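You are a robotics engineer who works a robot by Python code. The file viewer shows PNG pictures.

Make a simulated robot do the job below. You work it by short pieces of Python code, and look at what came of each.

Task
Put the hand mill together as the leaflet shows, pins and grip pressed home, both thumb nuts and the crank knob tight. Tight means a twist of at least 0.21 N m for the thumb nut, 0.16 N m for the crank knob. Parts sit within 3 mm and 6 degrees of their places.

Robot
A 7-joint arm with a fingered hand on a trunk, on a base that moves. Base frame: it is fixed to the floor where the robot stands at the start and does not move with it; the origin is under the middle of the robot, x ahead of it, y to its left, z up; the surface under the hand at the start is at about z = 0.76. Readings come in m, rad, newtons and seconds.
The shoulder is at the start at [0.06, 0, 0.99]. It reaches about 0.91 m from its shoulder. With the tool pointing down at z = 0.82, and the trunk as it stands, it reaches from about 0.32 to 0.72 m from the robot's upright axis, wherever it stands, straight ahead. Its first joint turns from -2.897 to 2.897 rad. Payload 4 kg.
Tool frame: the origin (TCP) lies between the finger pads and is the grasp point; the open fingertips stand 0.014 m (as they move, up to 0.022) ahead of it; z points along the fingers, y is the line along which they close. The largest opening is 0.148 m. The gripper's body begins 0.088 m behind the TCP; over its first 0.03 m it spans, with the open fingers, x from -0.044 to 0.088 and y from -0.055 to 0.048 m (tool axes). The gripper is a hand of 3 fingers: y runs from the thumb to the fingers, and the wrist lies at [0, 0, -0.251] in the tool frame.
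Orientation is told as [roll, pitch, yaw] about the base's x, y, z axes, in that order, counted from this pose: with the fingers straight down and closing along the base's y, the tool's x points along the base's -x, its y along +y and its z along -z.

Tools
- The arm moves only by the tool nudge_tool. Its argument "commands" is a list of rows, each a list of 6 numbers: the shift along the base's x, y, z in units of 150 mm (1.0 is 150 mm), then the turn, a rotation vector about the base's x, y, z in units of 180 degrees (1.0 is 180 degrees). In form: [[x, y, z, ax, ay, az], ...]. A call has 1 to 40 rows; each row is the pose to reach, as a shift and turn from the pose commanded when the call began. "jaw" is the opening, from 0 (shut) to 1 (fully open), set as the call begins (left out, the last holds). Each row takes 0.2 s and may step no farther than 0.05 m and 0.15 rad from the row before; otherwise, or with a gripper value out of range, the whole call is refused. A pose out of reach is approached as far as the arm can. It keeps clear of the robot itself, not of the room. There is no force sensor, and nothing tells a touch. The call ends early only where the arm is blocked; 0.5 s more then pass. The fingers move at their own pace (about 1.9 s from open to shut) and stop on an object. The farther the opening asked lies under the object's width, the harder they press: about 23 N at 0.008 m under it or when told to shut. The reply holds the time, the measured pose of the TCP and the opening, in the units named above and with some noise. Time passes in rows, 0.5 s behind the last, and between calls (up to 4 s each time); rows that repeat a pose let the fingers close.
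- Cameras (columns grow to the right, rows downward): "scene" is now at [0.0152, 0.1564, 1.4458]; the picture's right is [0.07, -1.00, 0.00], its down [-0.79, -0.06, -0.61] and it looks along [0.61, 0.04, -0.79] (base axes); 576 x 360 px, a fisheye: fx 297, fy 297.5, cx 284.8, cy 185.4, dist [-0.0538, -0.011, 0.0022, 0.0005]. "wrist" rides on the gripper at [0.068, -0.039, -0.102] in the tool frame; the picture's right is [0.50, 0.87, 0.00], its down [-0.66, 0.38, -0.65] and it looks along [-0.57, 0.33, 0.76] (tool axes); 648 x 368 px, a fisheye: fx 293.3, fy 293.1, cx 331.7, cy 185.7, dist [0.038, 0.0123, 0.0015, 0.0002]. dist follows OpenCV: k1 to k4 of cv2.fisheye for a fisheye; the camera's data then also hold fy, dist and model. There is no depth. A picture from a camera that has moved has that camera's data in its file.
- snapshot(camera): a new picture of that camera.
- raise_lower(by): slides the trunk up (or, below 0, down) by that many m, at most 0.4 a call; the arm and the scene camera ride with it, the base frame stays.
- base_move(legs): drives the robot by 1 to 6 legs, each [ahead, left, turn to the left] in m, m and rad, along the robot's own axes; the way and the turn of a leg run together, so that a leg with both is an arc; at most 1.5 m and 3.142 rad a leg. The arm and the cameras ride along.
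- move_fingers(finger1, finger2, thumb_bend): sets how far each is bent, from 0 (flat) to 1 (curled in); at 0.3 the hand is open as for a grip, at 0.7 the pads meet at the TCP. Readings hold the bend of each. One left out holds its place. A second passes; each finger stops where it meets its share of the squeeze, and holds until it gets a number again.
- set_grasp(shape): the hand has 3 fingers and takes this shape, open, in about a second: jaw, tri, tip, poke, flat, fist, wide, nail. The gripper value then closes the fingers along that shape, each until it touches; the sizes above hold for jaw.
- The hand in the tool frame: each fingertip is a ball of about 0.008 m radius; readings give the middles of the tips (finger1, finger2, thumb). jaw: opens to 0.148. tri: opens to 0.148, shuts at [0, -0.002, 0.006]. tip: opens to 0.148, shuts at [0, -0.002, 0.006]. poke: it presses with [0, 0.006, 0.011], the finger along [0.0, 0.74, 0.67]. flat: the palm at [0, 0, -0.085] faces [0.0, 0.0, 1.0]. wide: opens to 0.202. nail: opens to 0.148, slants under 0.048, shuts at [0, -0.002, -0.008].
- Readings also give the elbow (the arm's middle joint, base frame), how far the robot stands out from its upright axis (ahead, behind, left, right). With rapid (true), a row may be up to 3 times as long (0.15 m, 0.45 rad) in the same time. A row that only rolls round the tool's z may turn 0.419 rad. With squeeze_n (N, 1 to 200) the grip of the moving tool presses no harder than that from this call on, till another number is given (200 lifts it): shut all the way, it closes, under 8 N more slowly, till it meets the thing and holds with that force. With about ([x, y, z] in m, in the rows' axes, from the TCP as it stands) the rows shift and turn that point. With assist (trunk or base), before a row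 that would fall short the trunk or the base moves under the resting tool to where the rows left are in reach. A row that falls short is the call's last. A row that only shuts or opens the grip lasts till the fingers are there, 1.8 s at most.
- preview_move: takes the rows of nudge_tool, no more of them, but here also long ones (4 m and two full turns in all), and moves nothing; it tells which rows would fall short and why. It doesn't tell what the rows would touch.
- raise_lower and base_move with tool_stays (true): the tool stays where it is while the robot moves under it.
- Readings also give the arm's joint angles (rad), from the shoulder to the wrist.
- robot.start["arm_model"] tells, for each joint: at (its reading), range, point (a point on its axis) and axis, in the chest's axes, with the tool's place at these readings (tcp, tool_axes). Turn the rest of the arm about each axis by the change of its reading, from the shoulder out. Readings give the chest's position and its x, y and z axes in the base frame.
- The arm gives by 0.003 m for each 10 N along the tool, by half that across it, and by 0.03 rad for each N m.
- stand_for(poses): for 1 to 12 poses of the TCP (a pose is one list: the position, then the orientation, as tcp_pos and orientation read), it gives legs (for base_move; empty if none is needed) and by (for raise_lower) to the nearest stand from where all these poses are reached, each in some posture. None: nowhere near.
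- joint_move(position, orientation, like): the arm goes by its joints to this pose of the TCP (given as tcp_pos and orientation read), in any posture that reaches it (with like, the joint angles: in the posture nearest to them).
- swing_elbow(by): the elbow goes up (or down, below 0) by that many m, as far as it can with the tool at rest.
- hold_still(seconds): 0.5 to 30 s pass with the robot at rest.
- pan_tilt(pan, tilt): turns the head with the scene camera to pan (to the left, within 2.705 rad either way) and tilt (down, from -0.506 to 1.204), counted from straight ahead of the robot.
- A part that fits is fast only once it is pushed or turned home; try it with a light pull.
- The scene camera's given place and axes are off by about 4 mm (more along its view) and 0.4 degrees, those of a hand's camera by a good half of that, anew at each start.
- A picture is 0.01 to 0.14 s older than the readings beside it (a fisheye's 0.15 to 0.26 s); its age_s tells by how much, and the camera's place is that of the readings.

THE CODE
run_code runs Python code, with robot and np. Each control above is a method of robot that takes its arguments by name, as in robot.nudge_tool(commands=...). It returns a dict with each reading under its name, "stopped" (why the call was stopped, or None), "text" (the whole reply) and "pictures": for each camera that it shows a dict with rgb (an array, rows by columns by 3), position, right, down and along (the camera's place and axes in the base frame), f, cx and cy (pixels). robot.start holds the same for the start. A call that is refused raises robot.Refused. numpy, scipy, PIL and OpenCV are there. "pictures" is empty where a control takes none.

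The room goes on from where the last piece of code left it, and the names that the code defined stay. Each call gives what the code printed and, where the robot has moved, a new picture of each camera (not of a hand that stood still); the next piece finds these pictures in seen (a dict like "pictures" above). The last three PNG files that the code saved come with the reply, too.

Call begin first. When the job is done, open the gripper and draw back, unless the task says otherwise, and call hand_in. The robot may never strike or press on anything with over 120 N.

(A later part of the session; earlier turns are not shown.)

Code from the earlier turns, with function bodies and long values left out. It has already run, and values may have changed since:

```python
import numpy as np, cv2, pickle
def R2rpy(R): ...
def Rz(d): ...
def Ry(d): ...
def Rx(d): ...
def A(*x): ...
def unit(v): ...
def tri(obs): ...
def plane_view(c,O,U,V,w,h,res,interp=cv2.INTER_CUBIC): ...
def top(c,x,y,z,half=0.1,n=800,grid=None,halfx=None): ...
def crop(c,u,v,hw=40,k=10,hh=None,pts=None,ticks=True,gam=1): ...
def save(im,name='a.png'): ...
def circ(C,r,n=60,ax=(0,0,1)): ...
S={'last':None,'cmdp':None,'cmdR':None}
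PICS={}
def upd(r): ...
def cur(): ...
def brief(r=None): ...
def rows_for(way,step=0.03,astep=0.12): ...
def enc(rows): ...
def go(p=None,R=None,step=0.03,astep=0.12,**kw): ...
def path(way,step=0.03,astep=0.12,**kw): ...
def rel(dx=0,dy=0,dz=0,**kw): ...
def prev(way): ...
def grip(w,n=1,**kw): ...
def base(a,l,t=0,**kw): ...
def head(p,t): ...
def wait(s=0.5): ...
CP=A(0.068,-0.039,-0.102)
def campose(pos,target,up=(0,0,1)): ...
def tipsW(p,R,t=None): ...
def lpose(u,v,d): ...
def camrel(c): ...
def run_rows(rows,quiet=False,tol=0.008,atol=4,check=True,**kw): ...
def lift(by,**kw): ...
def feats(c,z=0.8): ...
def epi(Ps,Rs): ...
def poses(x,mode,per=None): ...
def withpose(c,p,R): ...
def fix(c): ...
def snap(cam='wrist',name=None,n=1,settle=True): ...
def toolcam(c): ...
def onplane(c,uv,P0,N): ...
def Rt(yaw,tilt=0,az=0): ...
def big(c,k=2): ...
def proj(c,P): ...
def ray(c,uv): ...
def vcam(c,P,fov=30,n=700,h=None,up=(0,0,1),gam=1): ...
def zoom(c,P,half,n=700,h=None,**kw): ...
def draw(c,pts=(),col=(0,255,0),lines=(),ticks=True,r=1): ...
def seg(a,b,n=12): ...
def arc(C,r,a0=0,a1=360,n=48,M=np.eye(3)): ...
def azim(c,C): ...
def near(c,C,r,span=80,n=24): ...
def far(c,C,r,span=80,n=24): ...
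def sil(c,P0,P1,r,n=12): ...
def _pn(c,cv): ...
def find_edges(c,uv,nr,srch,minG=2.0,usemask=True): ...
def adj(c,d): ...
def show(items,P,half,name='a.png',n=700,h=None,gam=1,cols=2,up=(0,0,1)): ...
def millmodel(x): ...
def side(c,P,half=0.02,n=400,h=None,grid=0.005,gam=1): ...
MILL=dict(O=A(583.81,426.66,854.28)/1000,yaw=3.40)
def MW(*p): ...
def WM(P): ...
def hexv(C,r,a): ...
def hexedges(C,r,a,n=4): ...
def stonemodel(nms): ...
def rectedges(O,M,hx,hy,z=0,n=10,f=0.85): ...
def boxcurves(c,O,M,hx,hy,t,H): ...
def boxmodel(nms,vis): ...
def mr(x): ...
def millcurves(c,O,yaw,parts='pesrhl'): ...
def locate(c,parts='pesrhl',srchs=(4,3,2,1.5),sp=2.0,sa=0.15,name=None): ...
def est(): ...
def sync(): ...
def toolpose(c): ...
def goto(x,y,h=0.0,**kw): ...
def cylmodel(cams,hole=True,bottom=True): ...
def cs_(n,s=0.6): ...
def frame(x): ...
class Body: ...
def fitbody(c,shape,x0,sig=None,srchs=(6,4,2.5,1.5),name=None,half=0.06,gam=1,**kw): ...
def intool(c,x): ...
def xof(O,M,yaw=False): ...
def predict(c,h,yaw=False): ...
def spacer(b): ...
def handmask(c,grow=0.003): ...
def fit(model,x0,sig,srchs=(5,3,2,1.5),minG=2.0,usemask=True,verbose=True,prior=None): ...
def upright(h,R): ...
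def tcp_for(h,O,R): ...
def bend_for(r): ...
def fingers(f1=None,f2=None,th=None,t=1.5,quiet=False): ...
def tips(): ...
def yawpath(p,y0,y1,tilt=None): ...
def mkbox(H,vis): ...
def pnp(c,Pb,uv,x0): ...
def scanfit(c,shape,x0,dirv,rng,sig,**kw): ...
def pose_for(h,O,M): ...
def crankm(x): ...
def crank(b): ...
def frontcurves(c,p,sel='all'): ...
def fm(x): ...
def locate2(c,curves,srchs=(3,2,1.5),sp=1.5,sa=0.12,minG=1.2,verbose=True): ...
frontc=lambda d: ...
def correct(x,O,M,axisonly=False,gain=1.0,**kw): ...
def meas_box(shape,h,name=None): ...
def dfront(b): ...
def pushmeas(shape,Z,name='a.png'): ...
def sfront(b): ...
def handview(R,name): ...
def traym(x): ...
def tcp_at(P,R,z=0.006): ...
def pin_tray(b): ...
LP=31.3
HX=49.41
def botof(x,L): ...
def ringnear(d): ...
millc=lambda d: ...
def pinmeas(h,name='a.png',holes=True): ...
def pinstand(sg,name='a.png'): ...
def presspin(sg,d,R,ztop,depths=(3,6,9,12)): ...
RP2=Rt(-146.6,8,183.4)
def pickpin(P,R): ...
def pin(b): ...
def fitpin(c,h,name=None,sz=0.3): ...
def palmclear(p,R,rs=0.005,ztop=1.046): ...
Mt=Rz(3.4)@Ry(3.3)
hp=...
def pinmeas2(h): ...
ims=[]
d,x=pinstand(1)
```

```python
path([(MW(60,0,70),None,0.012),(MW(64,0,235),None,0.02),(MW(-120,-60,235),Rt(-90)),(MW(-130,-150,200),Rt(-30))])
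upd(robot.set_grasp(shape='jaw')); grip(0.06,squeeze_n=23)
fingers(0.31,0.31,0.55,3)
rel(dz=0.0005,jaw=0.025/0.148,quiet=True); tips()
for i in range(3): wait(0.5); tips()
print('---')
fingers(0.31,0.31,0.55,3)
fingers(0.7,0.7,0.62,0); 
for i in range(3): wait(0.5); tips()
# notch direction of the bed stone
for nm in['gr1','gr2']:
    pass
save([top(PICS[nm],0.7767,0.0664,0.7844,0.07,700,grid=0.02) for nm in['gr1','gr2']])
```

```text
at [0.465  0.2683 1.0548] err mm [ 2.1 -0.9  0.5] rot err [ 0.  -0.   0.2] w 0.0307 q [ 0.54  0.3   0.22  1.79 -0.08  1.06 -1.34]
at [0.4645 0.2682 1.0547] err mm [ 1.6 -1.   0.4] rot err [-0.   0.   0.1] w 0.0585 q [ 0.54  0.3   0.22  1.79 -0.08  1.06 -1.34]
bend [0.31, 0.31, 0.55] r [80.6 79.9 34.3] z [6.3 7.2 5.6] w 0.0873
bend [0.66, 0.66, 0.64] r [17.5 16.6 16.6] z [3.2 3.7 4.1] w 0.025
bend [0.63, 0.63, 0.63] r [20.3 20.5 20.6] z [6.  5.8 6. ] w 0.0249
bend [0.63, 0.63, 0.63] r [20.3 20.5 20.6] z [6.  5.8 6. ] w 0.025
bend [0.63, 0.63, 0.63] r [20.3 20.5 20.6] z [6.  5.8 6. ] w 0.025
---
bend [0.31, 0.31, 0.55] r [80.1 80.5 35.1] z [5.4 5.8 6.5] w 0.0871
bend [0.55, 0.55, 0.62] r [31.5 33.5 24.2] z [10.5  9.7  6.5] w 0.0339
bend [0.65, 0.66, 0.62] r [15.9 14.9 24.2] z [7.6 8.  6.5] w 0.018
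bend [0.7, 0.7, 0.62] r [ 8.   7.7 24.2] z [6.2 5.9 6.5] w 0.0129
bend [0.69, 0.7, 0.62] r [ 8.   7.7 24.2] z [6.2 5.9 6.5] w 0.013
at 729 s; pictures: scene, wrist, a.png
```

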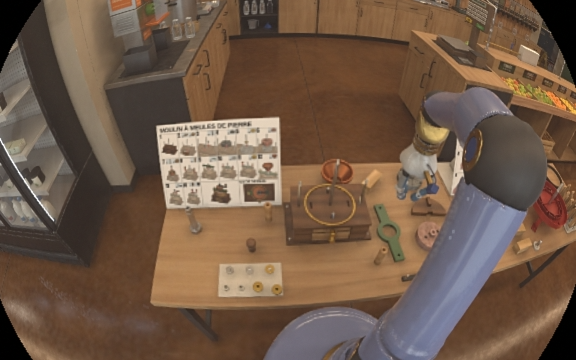

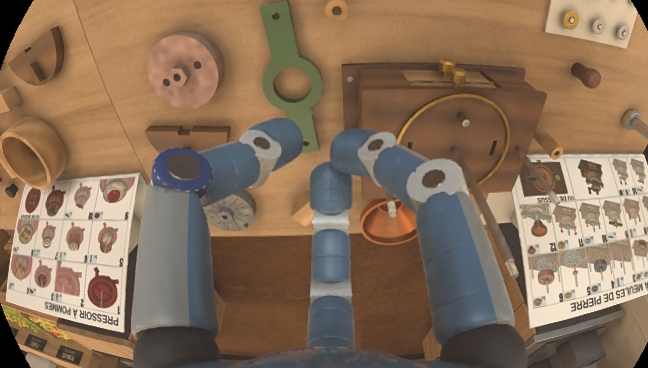

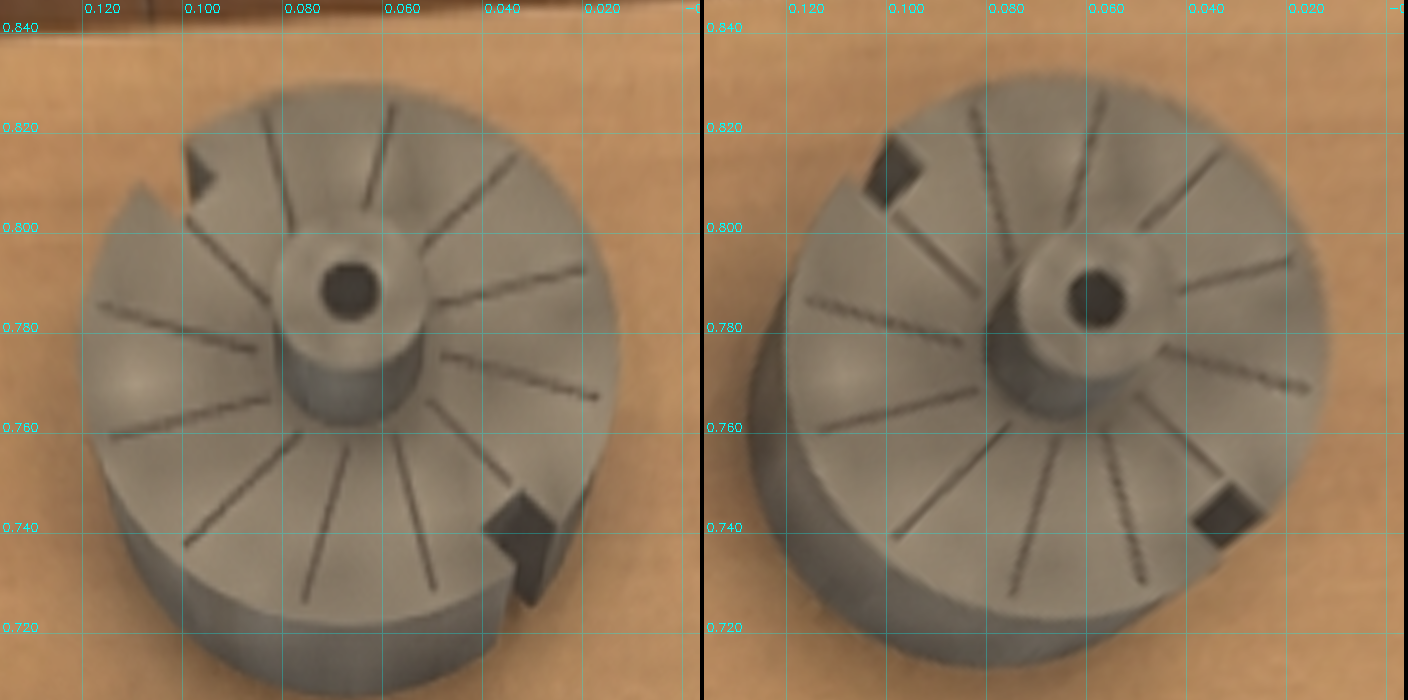

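```python
c1,c2=PICS['pk1'],PICS['pk2']
save([top(PICS[nm],0.69,0.05,z,0.12,700,grid=0.02) for nm,z in[('pk2',0.775),('w3',0.775)]])
def stonegrip(C,az,d=0.040,tilt=8.6,hf=0.0183):
    "tool pose for a stone with its bottom centre at C, thumb toward azimuth az; the fingertips' middle is hf above the stone's bottom"
    R=Rt(az+90,tilt,az+180); P=np.array(C)+A(0,0,hf+(d-0.035)*np.sin(np.radians(tilt)))
    return P-R@A(0,d,0.006),R
GC=A(0.7767,0.0664,0.760)
p,R=stonegrip(GC,193.4); print(p,R2rpy(R)); print(robot.stand_for(poses=[list(p)+list(R2rpy(R)),list(p+A(0,0,0.12))+list(R2rpy(R))])['text'])
p,R=stonegrip(MW(0,0,0),153.4); print('palm gap',palmclear(p,R), WM(p+R@CP))
```

```text
[0.7374 0.057  0.779 ] [ 0.1501  0.     -1.3369]
legs: [[0.225, -0.075, 0.0]]
by: 0.0
palm gap 2.906269220340118 [-47.6329 106.0205 114.0201]
at 729 s; pictures: scene, wrist, a.png
```

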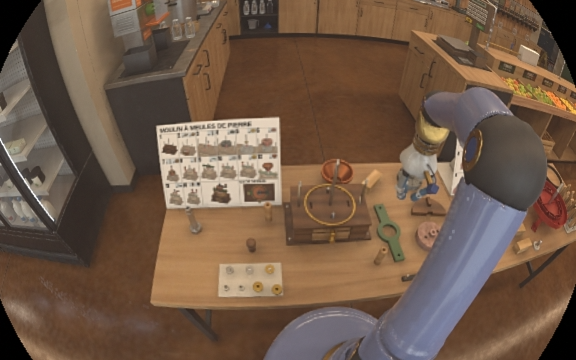

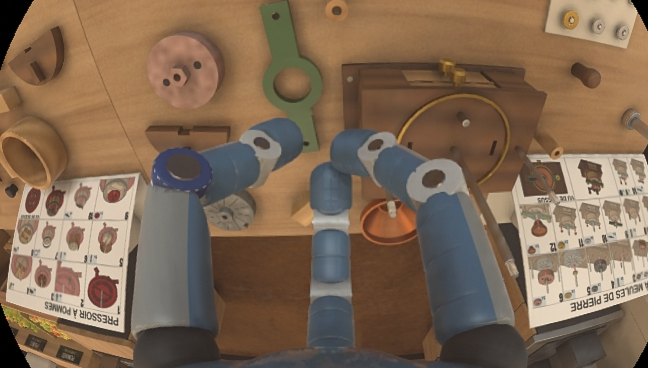

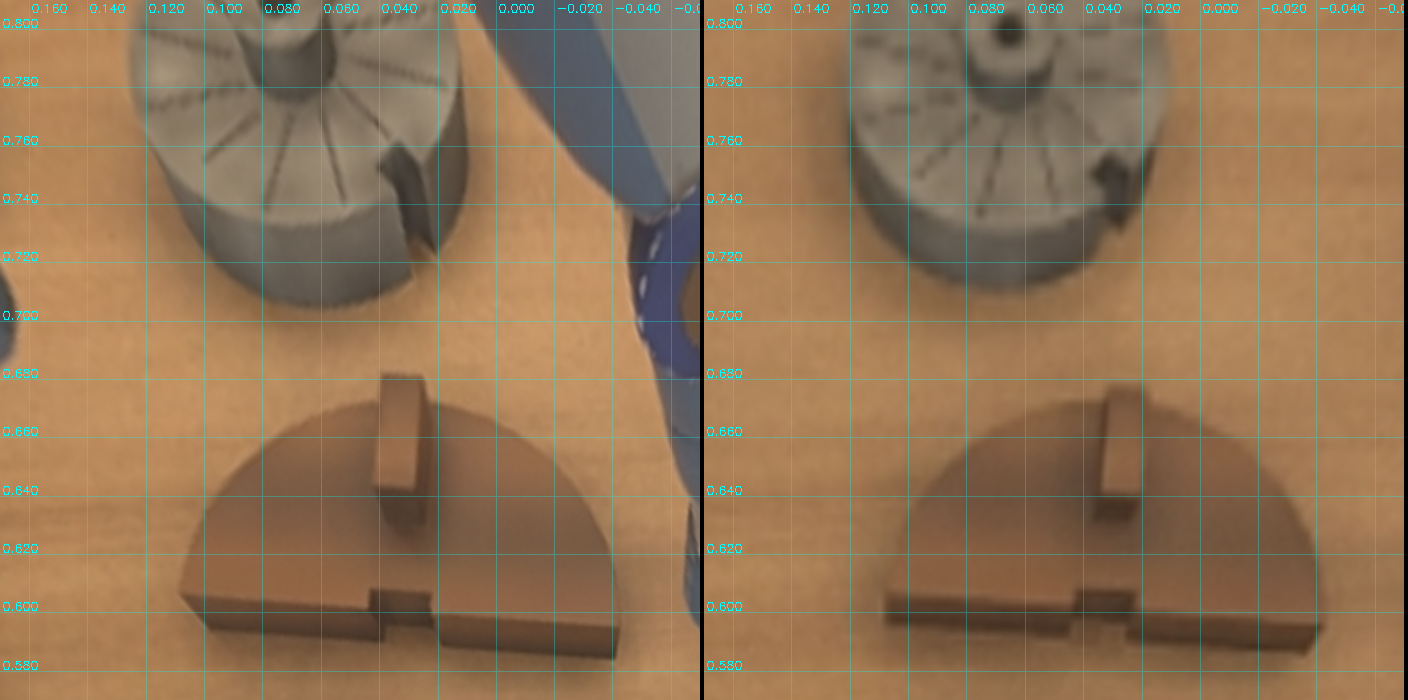

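```python
fingers(0.31,0.31,0.54,1)
lift(-0.08); goto(0.04,0.14)
pG,RG=stonegrip(GC,193.4,0.043,9.0)
way=[(A(0.62,0.05,0.95),RG),(pG+A(0,0,0.05),RG)]
prev(way+[(pG,RG)]); path(way); tips()
def grey(b):
    cv=[b.arc(0,54.4,10,170,24),b.arc(0,54.4,190,350,24),b.circ(11.9,5.5,14),b.circ(11.9,14.9,20),b.near(-24.3,54.4,40,12)]
    for s in(1,-1): cv+=[b.seg((s*46,5.6,0),(s*52,5.6,0),4),b.seg((s*46,-5.6,0),(s*52,-5.6,0),4),b.seg((s*44,-3.5,0),(s*44,3.5,0),4)]
    return cv
c=snap('wrist','g1',n=3); xg_=fitbody(c,grey,[776.7,66.4,784.4,0,0,43.4],[2,2,.4,.1,.1,2],(3,2,1.5,1),name='a.png',half=0.08); off=toolpose(c)[0]-S['cmdp']; print(off)
```

```text
bend [0.31, 0.31, 0.54] r [79.8 79.5 38. ] z [6.2 6.1 6.4] w 0.0887
t 732.3 tcp [0.4642, 0.2692, 0.9758] rpy [ -0.1   0.  -29.9] w 0.0884 bend [0.31, 0.31, 0.54] q [ 0.56  0.3   0.25  1.79 -0.08  1.06 -1.33] stop None
t 734.6 tcp [0.5043, -0.0118, 0.9755] rpy [ -0.1  -0.1 -29.5] w 0.0884 bend [0.31, 0.31, 0.54] q [ 0.56  0.3   0.25  1.79 -0.08  1.06 -1.33] stop None
[0.0356, 0.1339, 0.008]
every row is in reach
fingertips at the last pose, as now bent (base frame): [[0.758, 0.133, 0.78], [0.79, -0.001, 0.78], [0.7, 0.048, 0.768]]
at [0.7342 0.0563 0.8301] err mm [-0.3 -0.   1.3] rot err [-0.   0.1 -0. ] w 0.0884 q [ 0.2   0.99  0.1   1.06 -0.04  0.95 -0.36]
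bend [0.31, 0.31, 0.54] r [79.8 79.5 37.4] z [6.2 6.1 6. ] w 0.0884
fit n 118 of 118 med 0.16 in0.5 0.91 sd [0.09 0.07 0.13 0.08 0.08 0.14]
body [777.37  67.04 784.12   0.04   0.04  44.35]
[0.0009 0.0013 0.0005]
at 739 s; pictures: scene, wrist, a.png
```

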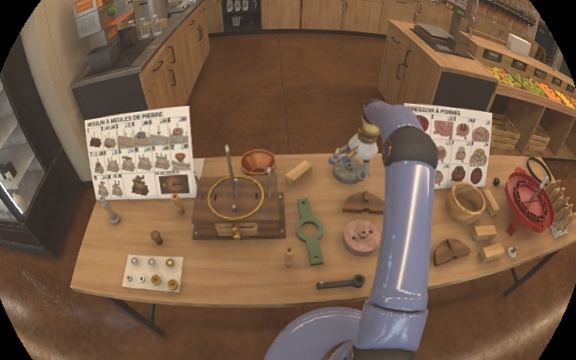

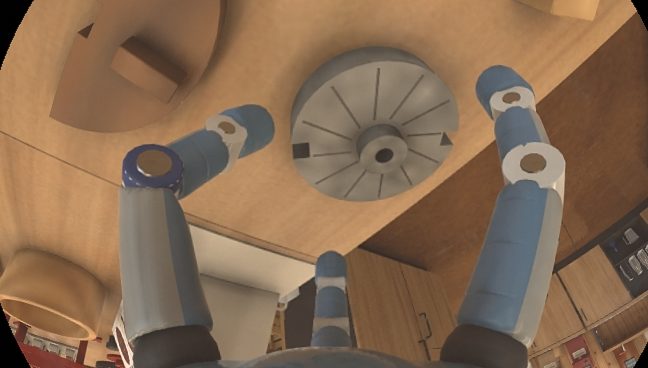

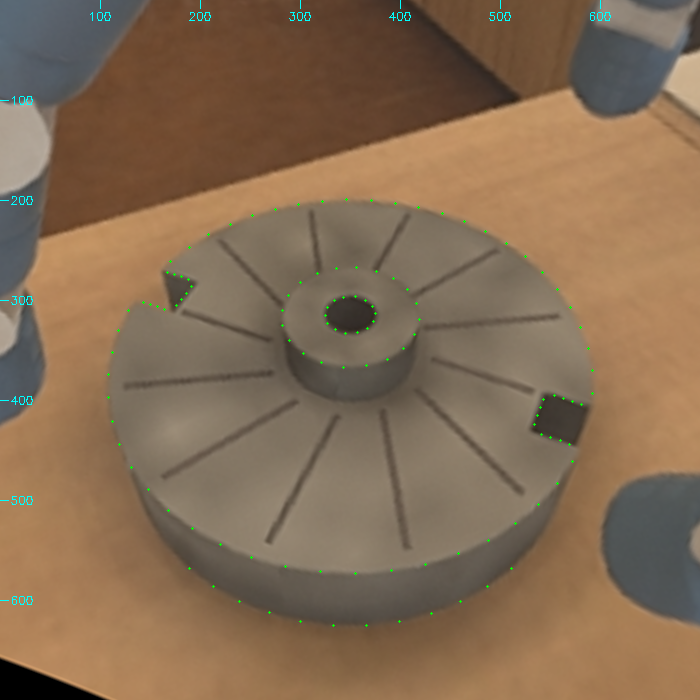

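```python
fingers(0.32,0.32,0.58,2.5)
Cb=xg_[:3]/1000-A(0,0,0.0243)
pG,RG=stonegrip(Cb,194.3,0.043,9.0,0.0188)
go(pG-off+A(0,0,0.012),RG,step=0.01)
c=snap('wrist','g2'); xg_=fitbody(c,grey,xg_,[2,2,.4,.1,.1,2],(3,2,1.5,1)); off=toolpose(c)[0]-S['cmdp']; Cb=xg_[:3]/1000-A(0,0,0.0243)
pG,RG=stonegrip(Cb,194.3,0.043,9.0,0.0188); go(pG-off,RG,step=0.004)
c=snap('wrist','g3'); xg_=fitbody(c,grey,xg_,[2,2,.4,.1,.1,2],(3,2,1.5,1))
def tipsrel(c,x):
    O,M=frame(x); T=(tipsW(*toolpose(c),c['tips'])-O)@M*1000; print('tips radius',np.hypot(T[:,0],T[:,1]).round(1),'az',np.degrees(np.arctan2(T[:,1],T[:,0])).round(1),'z',T[:,2].round(1))
tipsrel(c,xg_)
grip(0.02,squeeze_n=23); wait(2); tips()
c=snap('wrist','g4'); xg_=fitbody(c,grey,xg_,[3,3,1,1,1,2],(8,5,3,2,1.5,1),name='a.png',half=0.08); hg=intool(c,xg_); print(hg[0]*1000); tipsrel(c,xg_)
```

```text
bend [0.32, 0.32, 0.57] r [78.7 77.1 31.8] z [6.2 6.  5.7] w 0.0831
at [0.7337 0.0552 0.7917] err mm [-0.7  0.2  1.1] rot err [-0.   0.  -0.4] w 0.0831 q [ 0.21  1.05  0.1   1.07 -0.04  0.88 -0.37]
fit n 106 of 118 med 0.19 in0.5 0.90 sd [0.09 0.07 0.1  0.08 0.07 0.16]
body [777.06  66.06 784.53   0.06   0.03  44.21]
at [0.7354 0.0554 0.7807] err mm [0.3 0.9 2.1] rot err [-0.   0.1 -0.4] w 0.0826 q [ 0.21  1.07  0.1   1.07 -0.04  0.86 -0.38]
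fit n 88 of 118 med 0.14 in0.5 0.91 sd [0.1  0.08 0.11 0.08 0.08 0.19]
body [777.97  66.67 784.9    0.09   0.04  44.36]
tips radius [68.  67.1 73.7] az [  62.7 -124.4  150.1] z [ -5.2  -4.9 -14.5]
at [0.7343 0.0549 0.7803] err mm [-0.8  0.4  1.7] rot err [-0.   0.1 -0.4] w 0.0331 q [ 0.21  1.07  0.1   1.07 -0.04  0.86 -0.38]
bend [0.66, 0.65, 0.65] r [16.5 17.4 17.3] z [4.9 4.4 6.1] w 0.0203
fit n 25 of 118 med 0.21 in0.5 0.76 sd [0.54 0.15 0.4  0.41 0.59 1.05]
body [776.53  69.01 786.44  -0.6   -1.05  43.61]
[ 3.5113 45.1177  0.4931]
tips radius [36.5 39.  61.1] az [130.4 178.9 154.1] z [-10.7 -10.4 -14.4]
at 749 s; pictures: scene, wrist, a.png
```

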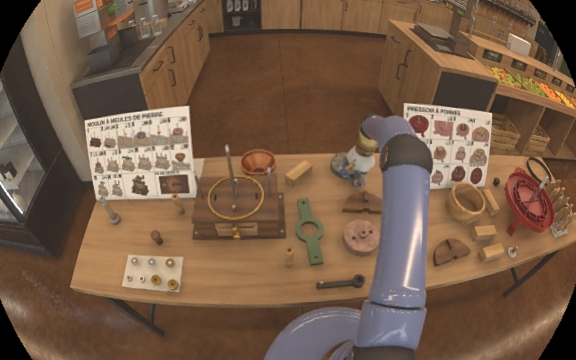

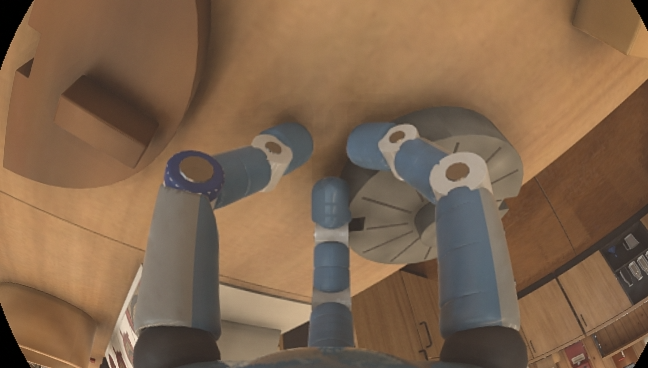

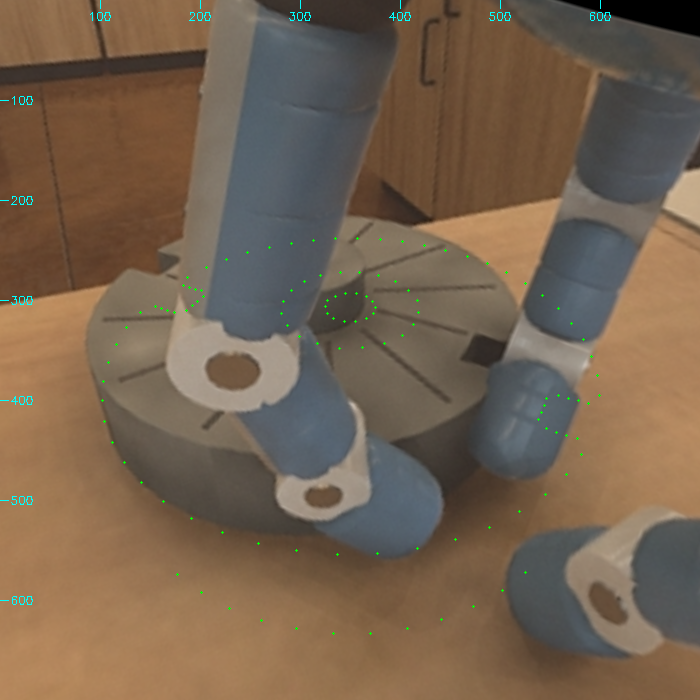

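```python
path([(S['cmdp']+A(-0.006,0,0.01),None),(S['cmdp']+A(-0.01,0,0.08),None)],step=0.008); grip(0.148)
go(A(0.76,0.07,0.87),Rt(-60,5,0))
c=snap('wrist','g5',n=2); save(top(c,0.80,0.07,0.7844,0.1,800,grid=0.02))
```

```text
at [0.7254 0.0548 0.8604] err mm [0.3 0.3 1.8] rot err [-0.  -0.1  0. ] w 0.0197 q [ 0.22  0.92  0.11  1.12 -0.04  0.97 -0.38]
at [0.7253 0.0548 0.8603] err mm [0.2 0.3 1.7] rot err [-0.1 -0.   0. ] w 0.1463 q [ 0.22  0.92  0.11  1.12 -0.04  0.97 -0.38]
at [0.7601 0.0699 0.8717] err mm [ 0.1 -0.1  1.7] rot err [ 0.  -0.1  0.1] w 0.1463 q [ 0.15  1.13  0.13  0.66 -0.12  1.27 -0.59]
at 756 s; pictures: scene, wrist, a.png
```

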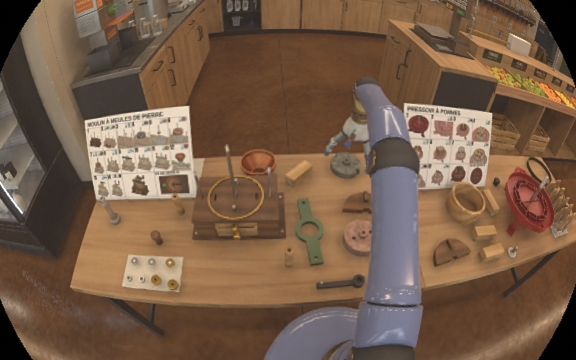

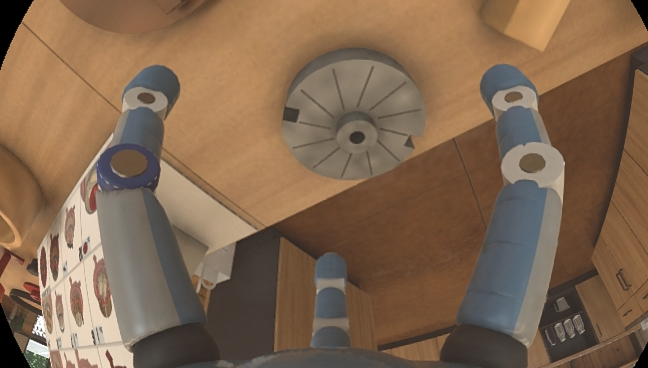

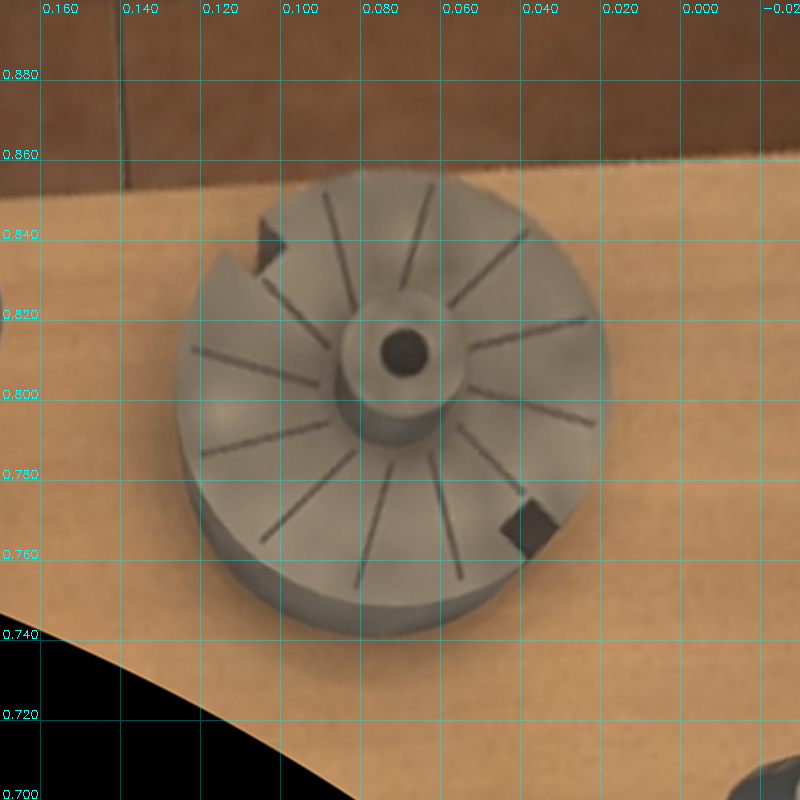

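```python
path([(A(0.62,0.10,0.98),Rt(-60)),(A(0.38,0.25,0.98),Rt(-100)),(A(0.27,0.50,0.93),Rt(-135,25,-105))])
c=snap('wrist','self1',n=2); print(S['last']['text'])
bx,by,_=S['last']['robot x, y, heading']
im=plane_view(c,[0.2,by,0.65],[-1,0,0],[0,0,-1],900,1000,0.001).copy()
for X in np.arange(-0.2,0.61,0.05): u=int(450-(X-0.2)*1000); im[::4,min(max(u,0),899)]=(0,255,255); cv2.putText(im,'%.2f'%X,(u+2,12),0,0.4,(0,255,255),1)
for Z in np.arange(0.2,1.15,0.1): v=int(500-(Z-0.65)*1000); im[v,::4]=(0,255,255); cv2.putText(im,'%.2f'%Z,(2,v-2),0,0.4,(0,255,255),1)
save(im)
```

```text
at [0.2722 0.5011 0.9313] err mm [2.2 1.1 1.3] rot err [-0.2  0.1  0.1] w 0.1463 q [-0.84  0.63  0.46  1.54 -0.28  1.48  2.16]
t: 761.9
tcp_pos: [0.2701, 0.5011, 0.9298]
orientation: [0.23, -0.378, -2.396]
grip_width: 0.1463
shape: jaw
bend: [0.3, 0.3, 0.31]
fingertips: [[0.0712, 0.0408, 0.0052], [-0.0709, 0.0399, 0.0059], [0.0005, -0.0824, 0.0055]]
joint angles: [-0.838, 0.632, 0.466, 1.548, -0.276, 1.473, 2.164]
elbow: [0.2363, 0.3148, 1.2939]
trunk travel left (down, up): [-0.476, 0.114]
robot x, y, heading: [0.0355, 0.1344, 0.008]
stands out: [0.325, 0.353, 0.524, 0.313]
chest position: [0.0379, 0.135, 1.0404]
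chest axes: [[1.0, 0.0078, 0.0], [-0.0078, 1.0, -0.0002], [0.0, 0.0002, 1.0]]
head pan, tilt: [0.0, 0.85]
at 762 s; pictures: scene, wrist, a.png
```

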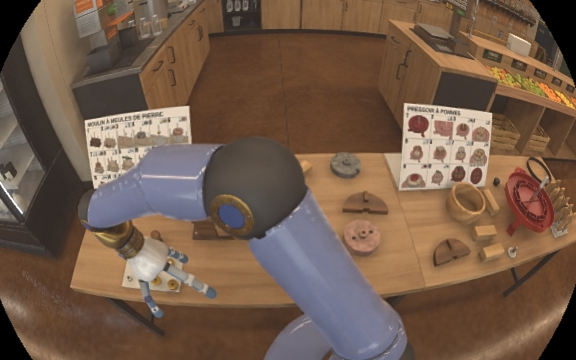

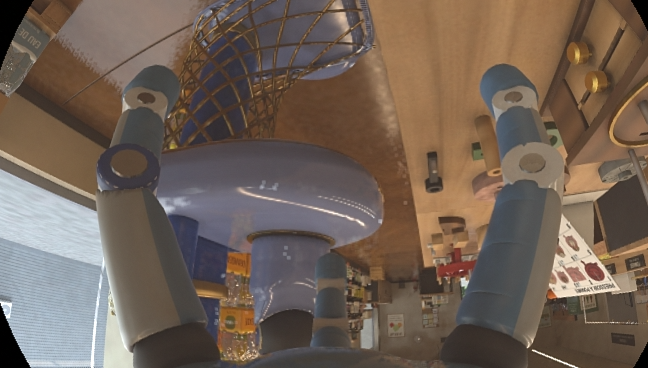

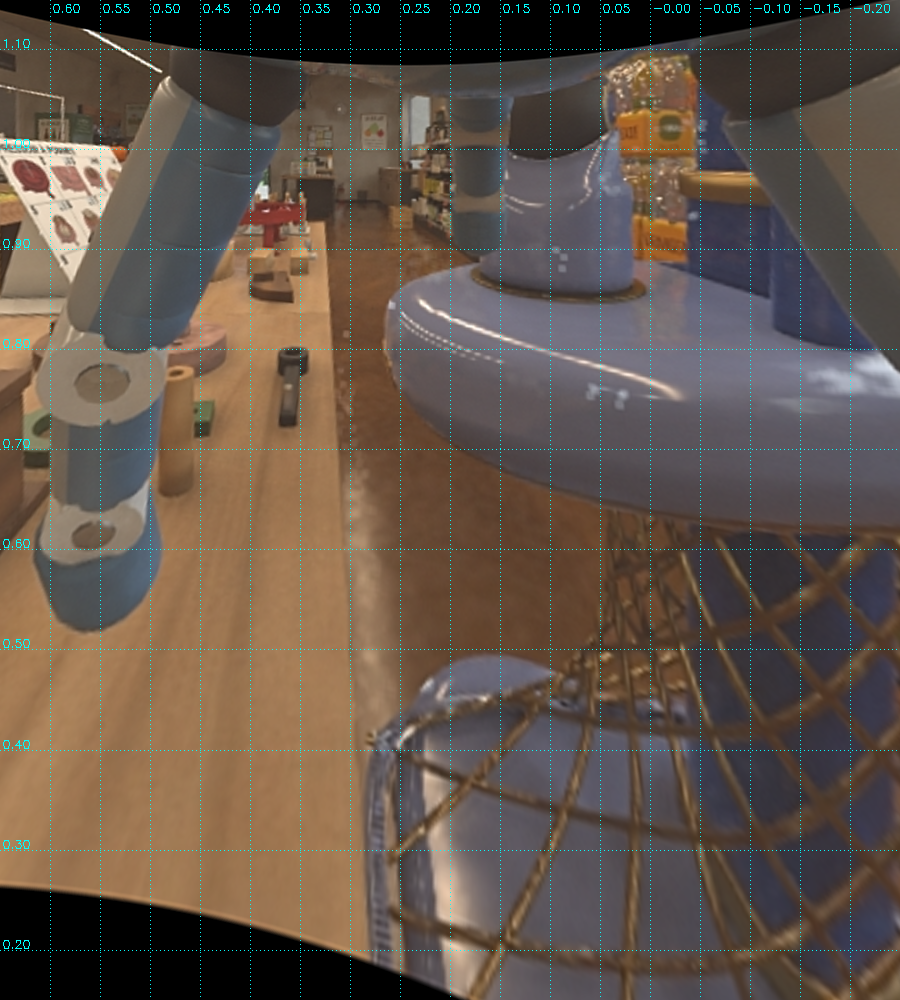

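```python
path([(A(0.42,0.25,0.97),Rt(-90))])
lift(0.11); goto(0.105,0.11)
xg_=A(803,72,784.4,0,0,44)
RGs=Rt(-76,3,0)
way=[(A(0.70,0.08,0.95),RGs),(A(0.803,0.072,0.85),RGs)]
prev(way+[(A(0.803,0.072,0.779),RGs)]); path(way)
c=snap('wrist','g6',n=2); xg_=fitbody(c,grey,xg_,[2,2,.4,.1,.1,2],(3,2,1.5,1),name='a.png',half=0.08); off=toolpose(c)[0]-S['cmdp']; print(off)
```

```text
at [0.4209 0.2512 0.9707] err mm [0.9 1.2 0.7] rot err [-0.1 -0.1 -0. ] w 0.1463 q [ 0.    0.06  0.35  2.12 -0.03  0.97  0.37]
t 766.4 tcp [0.4207, 0.2513, 1.0792] rpy [  0.   -0.2 -90.1] w 0.1463 bend [0.3, 0.3, 0.31] q [ 0.02  0.06  0.37  2.11 -0.03  0.97  0.38] stop None
t 767.9 tcp [0.4906, 0.2212, 1.0808] rpy [  0.   -0.1 -90.5] w 0.1463 bend [0.3, 0.3, 0.31] q [ 0.02  0.06  0.37  2.11 -0.03  0.97  0.38] stop None
[0.1101, 0.1088, -0.0]
every row is in reach
fingertips at the last pose, as now bent (base frame): [[0.826, 0.151, 0.774], [0.86, 0.013, 0.776], [0.724, 0.052, 0.77]]
at [0.8044 0.0713 0.8504] err mm [ 1.4 -0.7  0.4] rot err [ 0.1 -0.  -0.4] w 0.1463 q [ 0.15  1.22  0.21  0.89 -0.23  0.99 -0.19]
fit n 114 of 118 med 0.17 in0.5 0.90 sd [0.06 0.06 0.14 0.09 0.09 0.13]
body [802.79  72.69 784.28   0.04   0.02  44.3 ]
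[0.0023 0.001  0.0001]
at 772 s; pictures: scene, wrist, a.png
```

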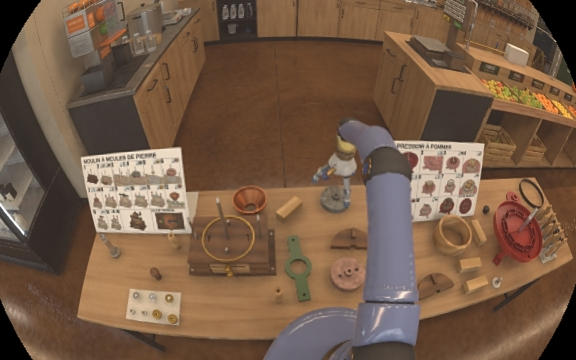

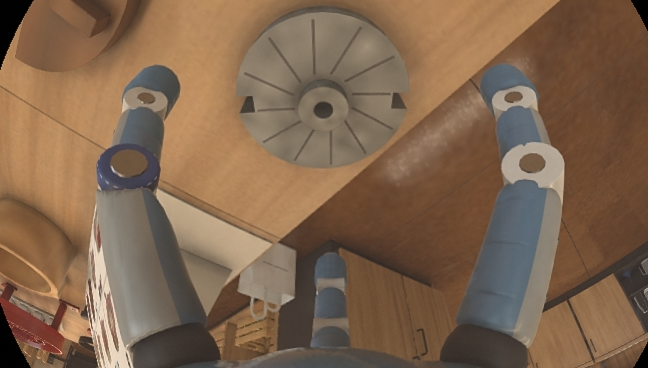

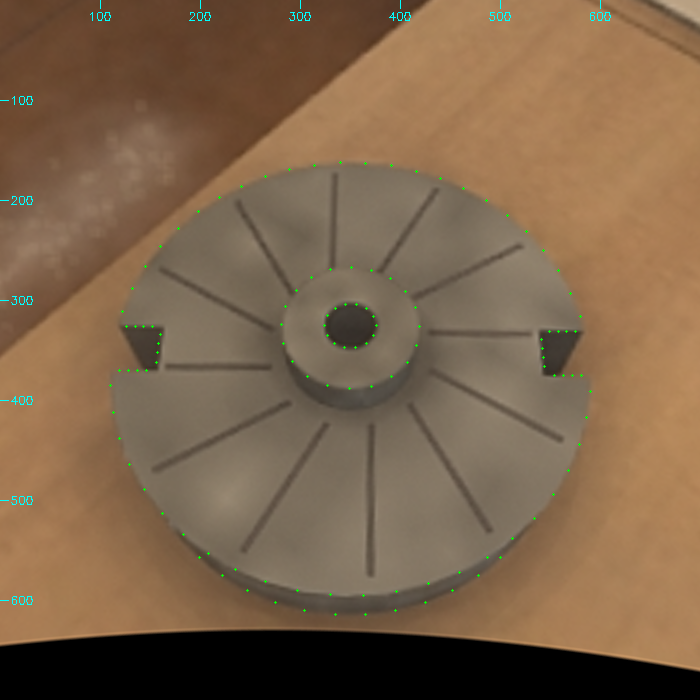

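```python
RGs=Rt(-76,0,0)
go(A(xg_[0]/1000,xg_[1]/1000,0.7795)-off,RGs,step=0.01)
c=snap('wrist','g7'); xg_=fitbody(c,grey,xg_,[2,2,.4,.1,.1,2],(3,2,1.5,1)); tipsrel(c,xg_)
grip(0.122,squeeze_n=23); grip(0.0); wait(1.5); tips()
c=snap('wrist','g8'); xg_=fitbody(c,grey,xg_,[3,3,1,1,1,2],(5,3,2,1.5,1)); hg=intool(c,xg_); tipsrel(c,xg_)
rel(dx=-0.005,dz=0.015,step=0.005)
c=snap('wrist','g9'); xg_=fitbody(c,grey,predict(c,hg,True),[3,3,2,2,2,2],(5,3,2,1.5,1),name='a.png',half=0.08); hg=intool(c,xg_); print(hg[0]*1000); tipsrel(c,xg_)
```

```text
at [0.8011 0.0716 0.7799] err mm [ 0.6 -0.1  0.5] rot err [0.  0.1 0.1] w 0.1463 q [ 0.13  1.43  0.2   0.69 -0.23  1.05 -0.22]
fit n 111 of 118 med 0.17 in0.5 0.91 sd [0.04 0.05 0.07 0.07 0.07 0.11]
body [803.5   72.19 783.98   0.07   0.03  44.3 ]
tips radius [80.7 80.8 84.4] az [ 31.1 -92.2 149.8] z [ -9.6 -10.5 -10. ]
at [0.8012 0.0715 0.7799] err mm [ 0.7 -0.2  0.5] rot err [0.1 0.  0.1] w 0.1167 q [ 0.13  1.42  0.2   0.69 -0.23  1.04 -0.22]
at [0.8014 0.0717 0.7797] err mm [ 0.9 -0.   0.3] rot err [0.1 0.2 0. ] w 0.1019 q [ 0.13  1.43  0.21  0.68 -0.23  1.05 -0.22]
bend [0.42, 0.42, 0.43] r [60.3 60.5 59.2] z [5.4 6.  6.2] w 0.1013
fit n 99 of 118 med 0.15 in0.5 0.89 sd [0.05 0.05 0.08 0.1  0.1  0.14]
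body [802.    72.93 783.75   0.21   0.15  44.33]
tips radius [59.3 60.2 60.5] az [ 30.2 -91.4 149.6] z [-10.2 -10.8 -10.9]
at [0.7945 0.0713 0.795 ] err mm [-1.  -0.4  0.6] rot err [0.1 0.  0.1] w 0.1012 q [ 0.14  1.35  0.2   0.79 -0.23  1.01 -0.22]
fit n 95 of 118 med 0.18 in0.5 0.92 sd [0.06 0.06 0.09 0.11 0.11 0.14]
body [795.92  72.42 798.17   0.13   0.03  44.61]
[ 0.4929  0.9418 -4.3704]
tips radius [59.8 60.4 60.2] az [ 31.9 -91.3 149.5] z [-10.2 -10.4 -10.4]
at 782 s; pictures: scene, wrist, a.png
```

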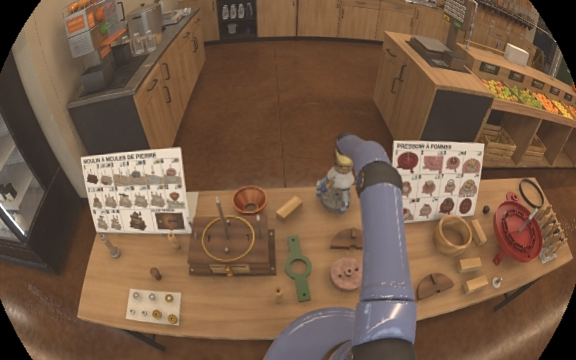

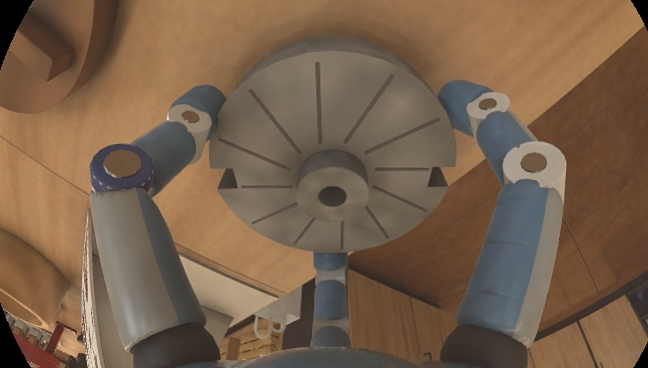

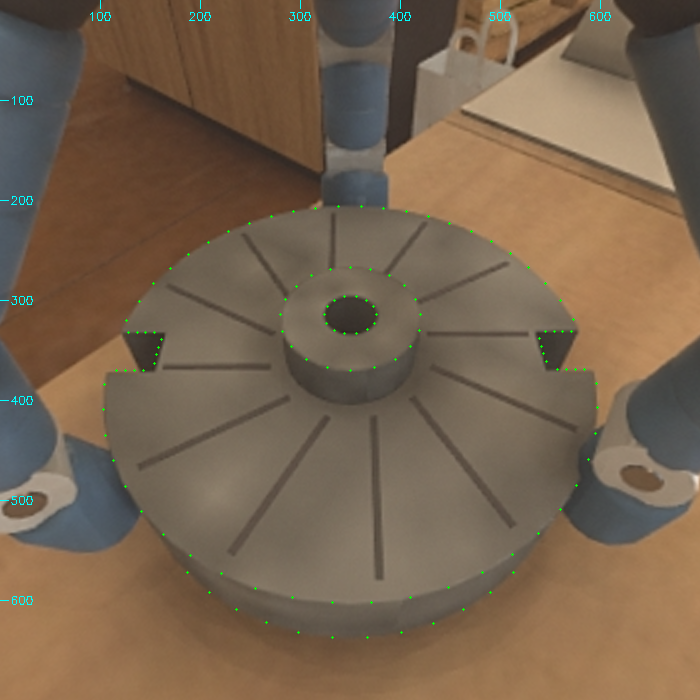

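```python
path([(A(0.76,0.072,0.90),None),(A(0.55,0.10,0.95),None)],step=0.02)
goto(-0.04,0.11); goto(-0.04,0.42)
path([pose_for(hg,[0.385,0.43,0.92],Rz(3.4))],step=0.02)
lift(-0.08,tool_stays=True)
path([pose_for(hg,[0.385,0.43,0.80],Rz(3.4))],step=0.015)
c=snap('wrist','g10'); xg_=fitbody(c,grey,predict(c,hg,True),[3,3,2,2,2,2],(5,3,2,1.5,1)); hg=intool(c,xg_)
correct(xg_,[0.385,0.43,0.7832],Rz(3.4),step=0.004)
c=snap('wrist','g11'); xg_=fitbody(c,grey,predict(c,hg,True),[3,3,2,2,2,2],(5,3,2,1.5,1))
grip(0.125); grip(0.148); rel(dz=0.04,step=0.01)
c=snap('wrist','g12'); xg_=fitbody(c,grey,xg_,[3,3,1,.1,.1,2],(5,3,2,1.5,1))
```

```text
at [0.549  0.0992 0.9497] err mm [-1.  -0.8 -0.3] rot err [-0.  -0.1  0. ] w 0.1011 q [ 0.26  0.42  0.27  2.13 -0.18  0.62 -0.1 ]
t 787.3 tcp [0.3997, 0.1005, 0.9503] rpy [ -0.1   0.1 -76.1] w 0.101 bend [0.42, 0.42, 0.44] q [ 0.26  0.42  0.27  2.13 -0.18  0.62 -0.11] stop None
[-0.0386, 0.1046, -0.007]
t 790.5 tcp [0.3955, 0.4204, 0.95] rpy [ -0.1   0.1 -75.3] w 0.1011 bend [0.42, 0.42, 0.44] q [ 0.26  0.42  0.27  2.13 -0.18  0.62 -0.11] stop None
[-0.0454, 0.428, 0.004]
at [0.3828 0.4297 0.9147] err mm [-1.1 -0.3 -0.9] rot err [-0.4 -0.   0. ] w 0.1013 q [ 0.06  0.47  0.06  2.18 -0.06  0.5   0.53]
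t 795.2 tcp [0.3828, 0.4298, 0.9154] rpy [   0.1   -0.3 -117. ] w 0.1013 bend [0.42, 0.42, 0.43] q [ 0.08  0.28  0.09  2.14 -0.04  0.72  0.52] stop None
at [0.3845 0.43   0.7959] err mm [0.6 0.  0.3] rot err [-0.3  0.1  0. ] w 0.1013 q [ 0.04  0.58  0.05  2.17 -0.08  0.39  0.55]
fit n 96 of 118 med 0.15 in0.5 0.89 sd [0.05 0.07 0.1  0.11 0.11 0.15]
body [385.34 430.95 799.52  -0.15  -0.54   3.61]
at [0.3834 0.4296 0.7801] err mm [-0.1  0.5  0.8] rot err [-0.1  0.  -0.1] w 0.1012 q [ 0.05  0.63  0.05  2.16 -0.08  0.36  0.55]
fit n 99 of 118 med 0.19 in0.5 0.89 sd [0.05 0.06 0.08 0.1  0.12 0.14]
body [384.09 429.29 783.58   0.2    0.     2.89]
at [0.3836 0.4298 0.7798] err mm [0.1 0.7 0.5] rot err [-0.  -0.1 -0.1] w 0.1256 q [ 0.05  0.63  0.05  2.16 -0.07  0.36  0.55]
at [0.3836 0.4298 0.7798] err mm [0.1 0.7 0.5] rot err [-0.  -0.1 -0.1] w 0.1476 q [ 0.05  0.63  0.05  2.16 -0.07  0.36  0.55]
at [0.384  0.4281 0.8212] err mm [ 0.5 -1.   1.9] rot err [-0.  -0.1 -0.1] w 0.1476 q [ 0.06  0.52  0.06  2.17 -0.06  0.46  0.53]
fit n 115 of 118 med 0.14 in0.5 0.91 sd [0.05 0.05 0.11 0.08 0.09 0.13]
body [384.28 429.89 784.56   0.2   -0.01   3.48]
at 804 s; pictures: scene, wrist
```

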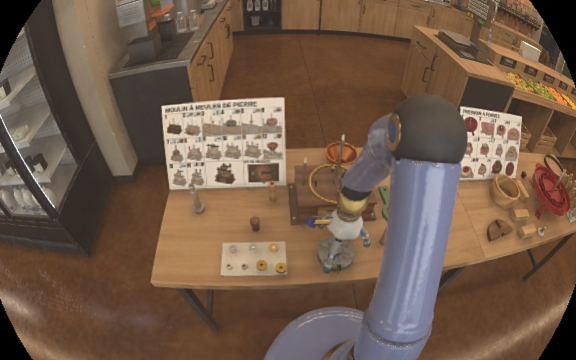

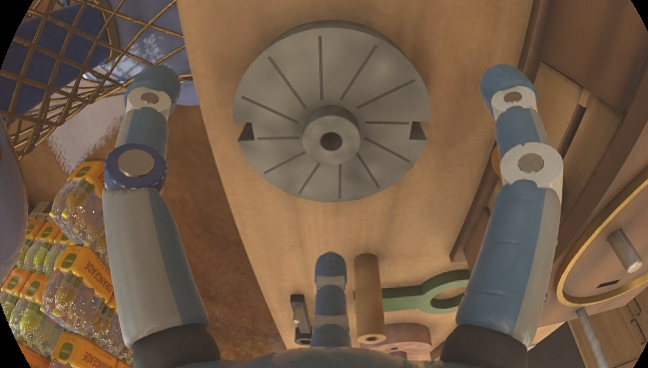

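```python
XG=xg_.copy()
rel(dz=0.05); goto(-0.10,0.43,tool_stays=True)
upd(robot.set_grasp(shape='nail')); grip(0.036); wait(1); tips()
fingers(0.3,0.3,None,3); print(S['last']['fingertips'])
def offgrip(C,az,tilt=15,d=0.035,hf=0.015):
    R=Rt(az+90,tilt,az+180); return np.array(C)+A(0,0,hf)-R@A(0,d,0.006),R
Cb=XG[:3]/1000-A(0,0,0.0243); pG,RG=offgrip(Cb,153.4)
print((tipsW(pG,RG)-Cb)*1000)
go(pG+A(0,0,0.045),RG,step=0.015)
c=snap('wrist','h1',n=2); xg_=fitbody(c,grey,XG,[2,2,.4,.1,.1,2],(3,2,1.5,1)); off=toolpose(c)[0]-S['cmdp']; tipsrel(c,xg_)
```

```text
at [0.3839 0.4262 0.8695] err mm [ 0.4 -2.9  0.2] rot err [-0.  -0.1 -0.1] w 0.1476 q [ 0.08  0.39  0.07  2.16 -0.04  0.6   0.51]
t 806.3 tcp [0.384, 0.4264, 0.8694] rpy [  -0.7   -0.2 -117.5] w 0.1476 bend [0.3, 0.3, 0.3] q [ 0.07  0.51  0.07  1.95 -0.04  0.7   0.51] stop None
[-0.1006, 0.4304, 0.001]
at [0.384  0.4261 0.8694] err mm [-0.1 -0.3 -0.4] rot err [-0.  0.  0.] w 0.0353 q [ 0.07  0.5   0.07  1.96 -0.04  0.7   0.51]
bend [0.65, 0.65, 0.53] r [25.7 25.5 25.6] z [-8.5 -8.2 -7.8] w 0.0358
bend [0.3, 0.3, 0.48] r [81.9 81.7 25.6] z [ 6.1  6.1 -7.8] w 0.0839
[[0.0705, 0.0416, 0.0061], [-0.0706, 0.0411, 0.0061], [-0.0001, -0.0256, -0.0078]]
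[[ 37.2905  60.1718  16.6116]
 [-26.3202 -65.7771  16.4822]
 [-55.5778  27.7195  12.6453]]
at [0.3526 0.4477 0.8171] err mm [-0.1  2.   0.1] rot err [-0.1 -0.  -0.1] w 0.084 q [-0.35  0.51 -0.24  2.3  -0.26  0.14  0.87]
fit n 102 of 118 med 0.16 in0.5 0.91 sd [0.08 0.1  0.13 0.08 0.08 0.25]
body [384.1  429.75 784.17   0.18   0.03   3.45]
tips radius [72.5 68.9 63.5] az [  55.9 -116.4  148.3] z [37.4 38.  33.6]
at 818 s; pictures: scene, wrist
```

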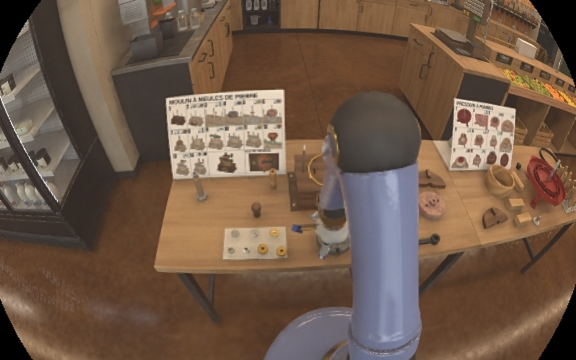

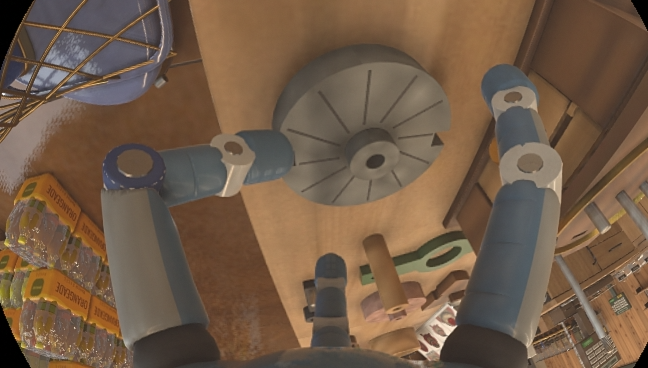

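```python
lift(-0.07,tool_stays=True); goto(-0.15,0.43,tool_stays=True)
fw=Rz(153.4+180)@A(1,0,0)
c=snap('wrist','h1',n=2); xg_=fitbody(c,grey,XG,[2,2,.4,.1,.1,2],(3,2,1.5,1)); off=toolpose(c)[0]-S['cmdp']
Cb=xg_[:3]/1000-A(0,0,0.0243); pG,RG=offgrip(Cb,153.4,hf=0.0165)
path([(pG-off-fw*0.004+A(0,0,0.035),RG),(pG-off-fw*0.004,RG,0.008)])
c=snap('wrist','h2',n=2); xg_=fitbody(c,grey,xg_,[2,2,.4,.1,.1,2],(3,2,1.5,1)); off=toolpose(c)[0]-S['cmdp']; tipsrel(c,xg_); print(intool(c,xg_)[0]*1000)
Cb=xg_[:3]/1000-A(0,0,0.0243); pG,RG=offgrip(Cb,153.4,hf=0.0165)
go(pG-off-fw*0.001,RG,step=0.002)
c=snap('wrist','h3',n=2); xg_=fitbody(c,grey,xg_,[2,2,.4,.1,.1,2],(3,2,1.5,1)); tipsrel(c,xg_)
```

```text
t 819.3 tcp [0.3524, 0.4477, 0.8173] rpy [  15.1   -0.2 -116.7] w 0.084 bend [0.3, 0.3, 0.48] q [-0.32  0.31 -0.2   2.28 -0.26  0.35  0.83] stop None
t 820.9 tcp [0.3526, 0.4475, 0.8183] rpy [  15.1   -0.2 -116.7] w 0.084 bend [0.3, 0.3, 0.48] q [-0.26  0.41 -0.16  2.1  -0.21  0.42  0.77] stop None
[-0.1505, 0.43, 0.002]
fit n 102 of 118 med 0.14 in0.5 0.93 sd [0.08 0.11 0.13 0.08 0.08 0.27]
body [383.96 429.22 784.02   0.19  -0.02   3.27]
at [0.347  0.4466 0.7725] err mm [-1.6 -0.2 -0.5] rot err [-0.2 -0.1 -0.1] w 0.084 q [-0.27  0.51 -0.18  2.13 -0.22  0.29  0.8 ]
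fit n 101 of 118 med 0.16 in0.5 0.86 sd [0.08 0.13 0.1  0.07 0.07 0.21]
body [383.01 429.84 783.57   0.18  -0.03   3.19]
tips radius [70.2 70.9 66.2] az [  58.2 -118.5  150.5] z [ -6.7  -6.2 -10.5]
[ 0.2889 41.0707 -0.6341]
at [0.3524 0.4458 0.7722] err mm [ 0.9  0.2 -1.1] rot err [-0.2 -0.1 -0.1] w 0.084 q [-0.26  0.52 -0.17  2.12 -0.22  0.3   0.79]
fit n 102 of 118 med 0.16 in0.5 0.87 sd [0.08 0.12 0.09 0.07 0.07 0.18]
body [383.98 429.85 783.77   0.15   0.02   3.22]
tips radius [70.7 70.8 62.8] az [  55.5 -115.7  150.2] z [ -6.7  -6.2 -10.5]
at 825 s; pictures: scene, wrist
```

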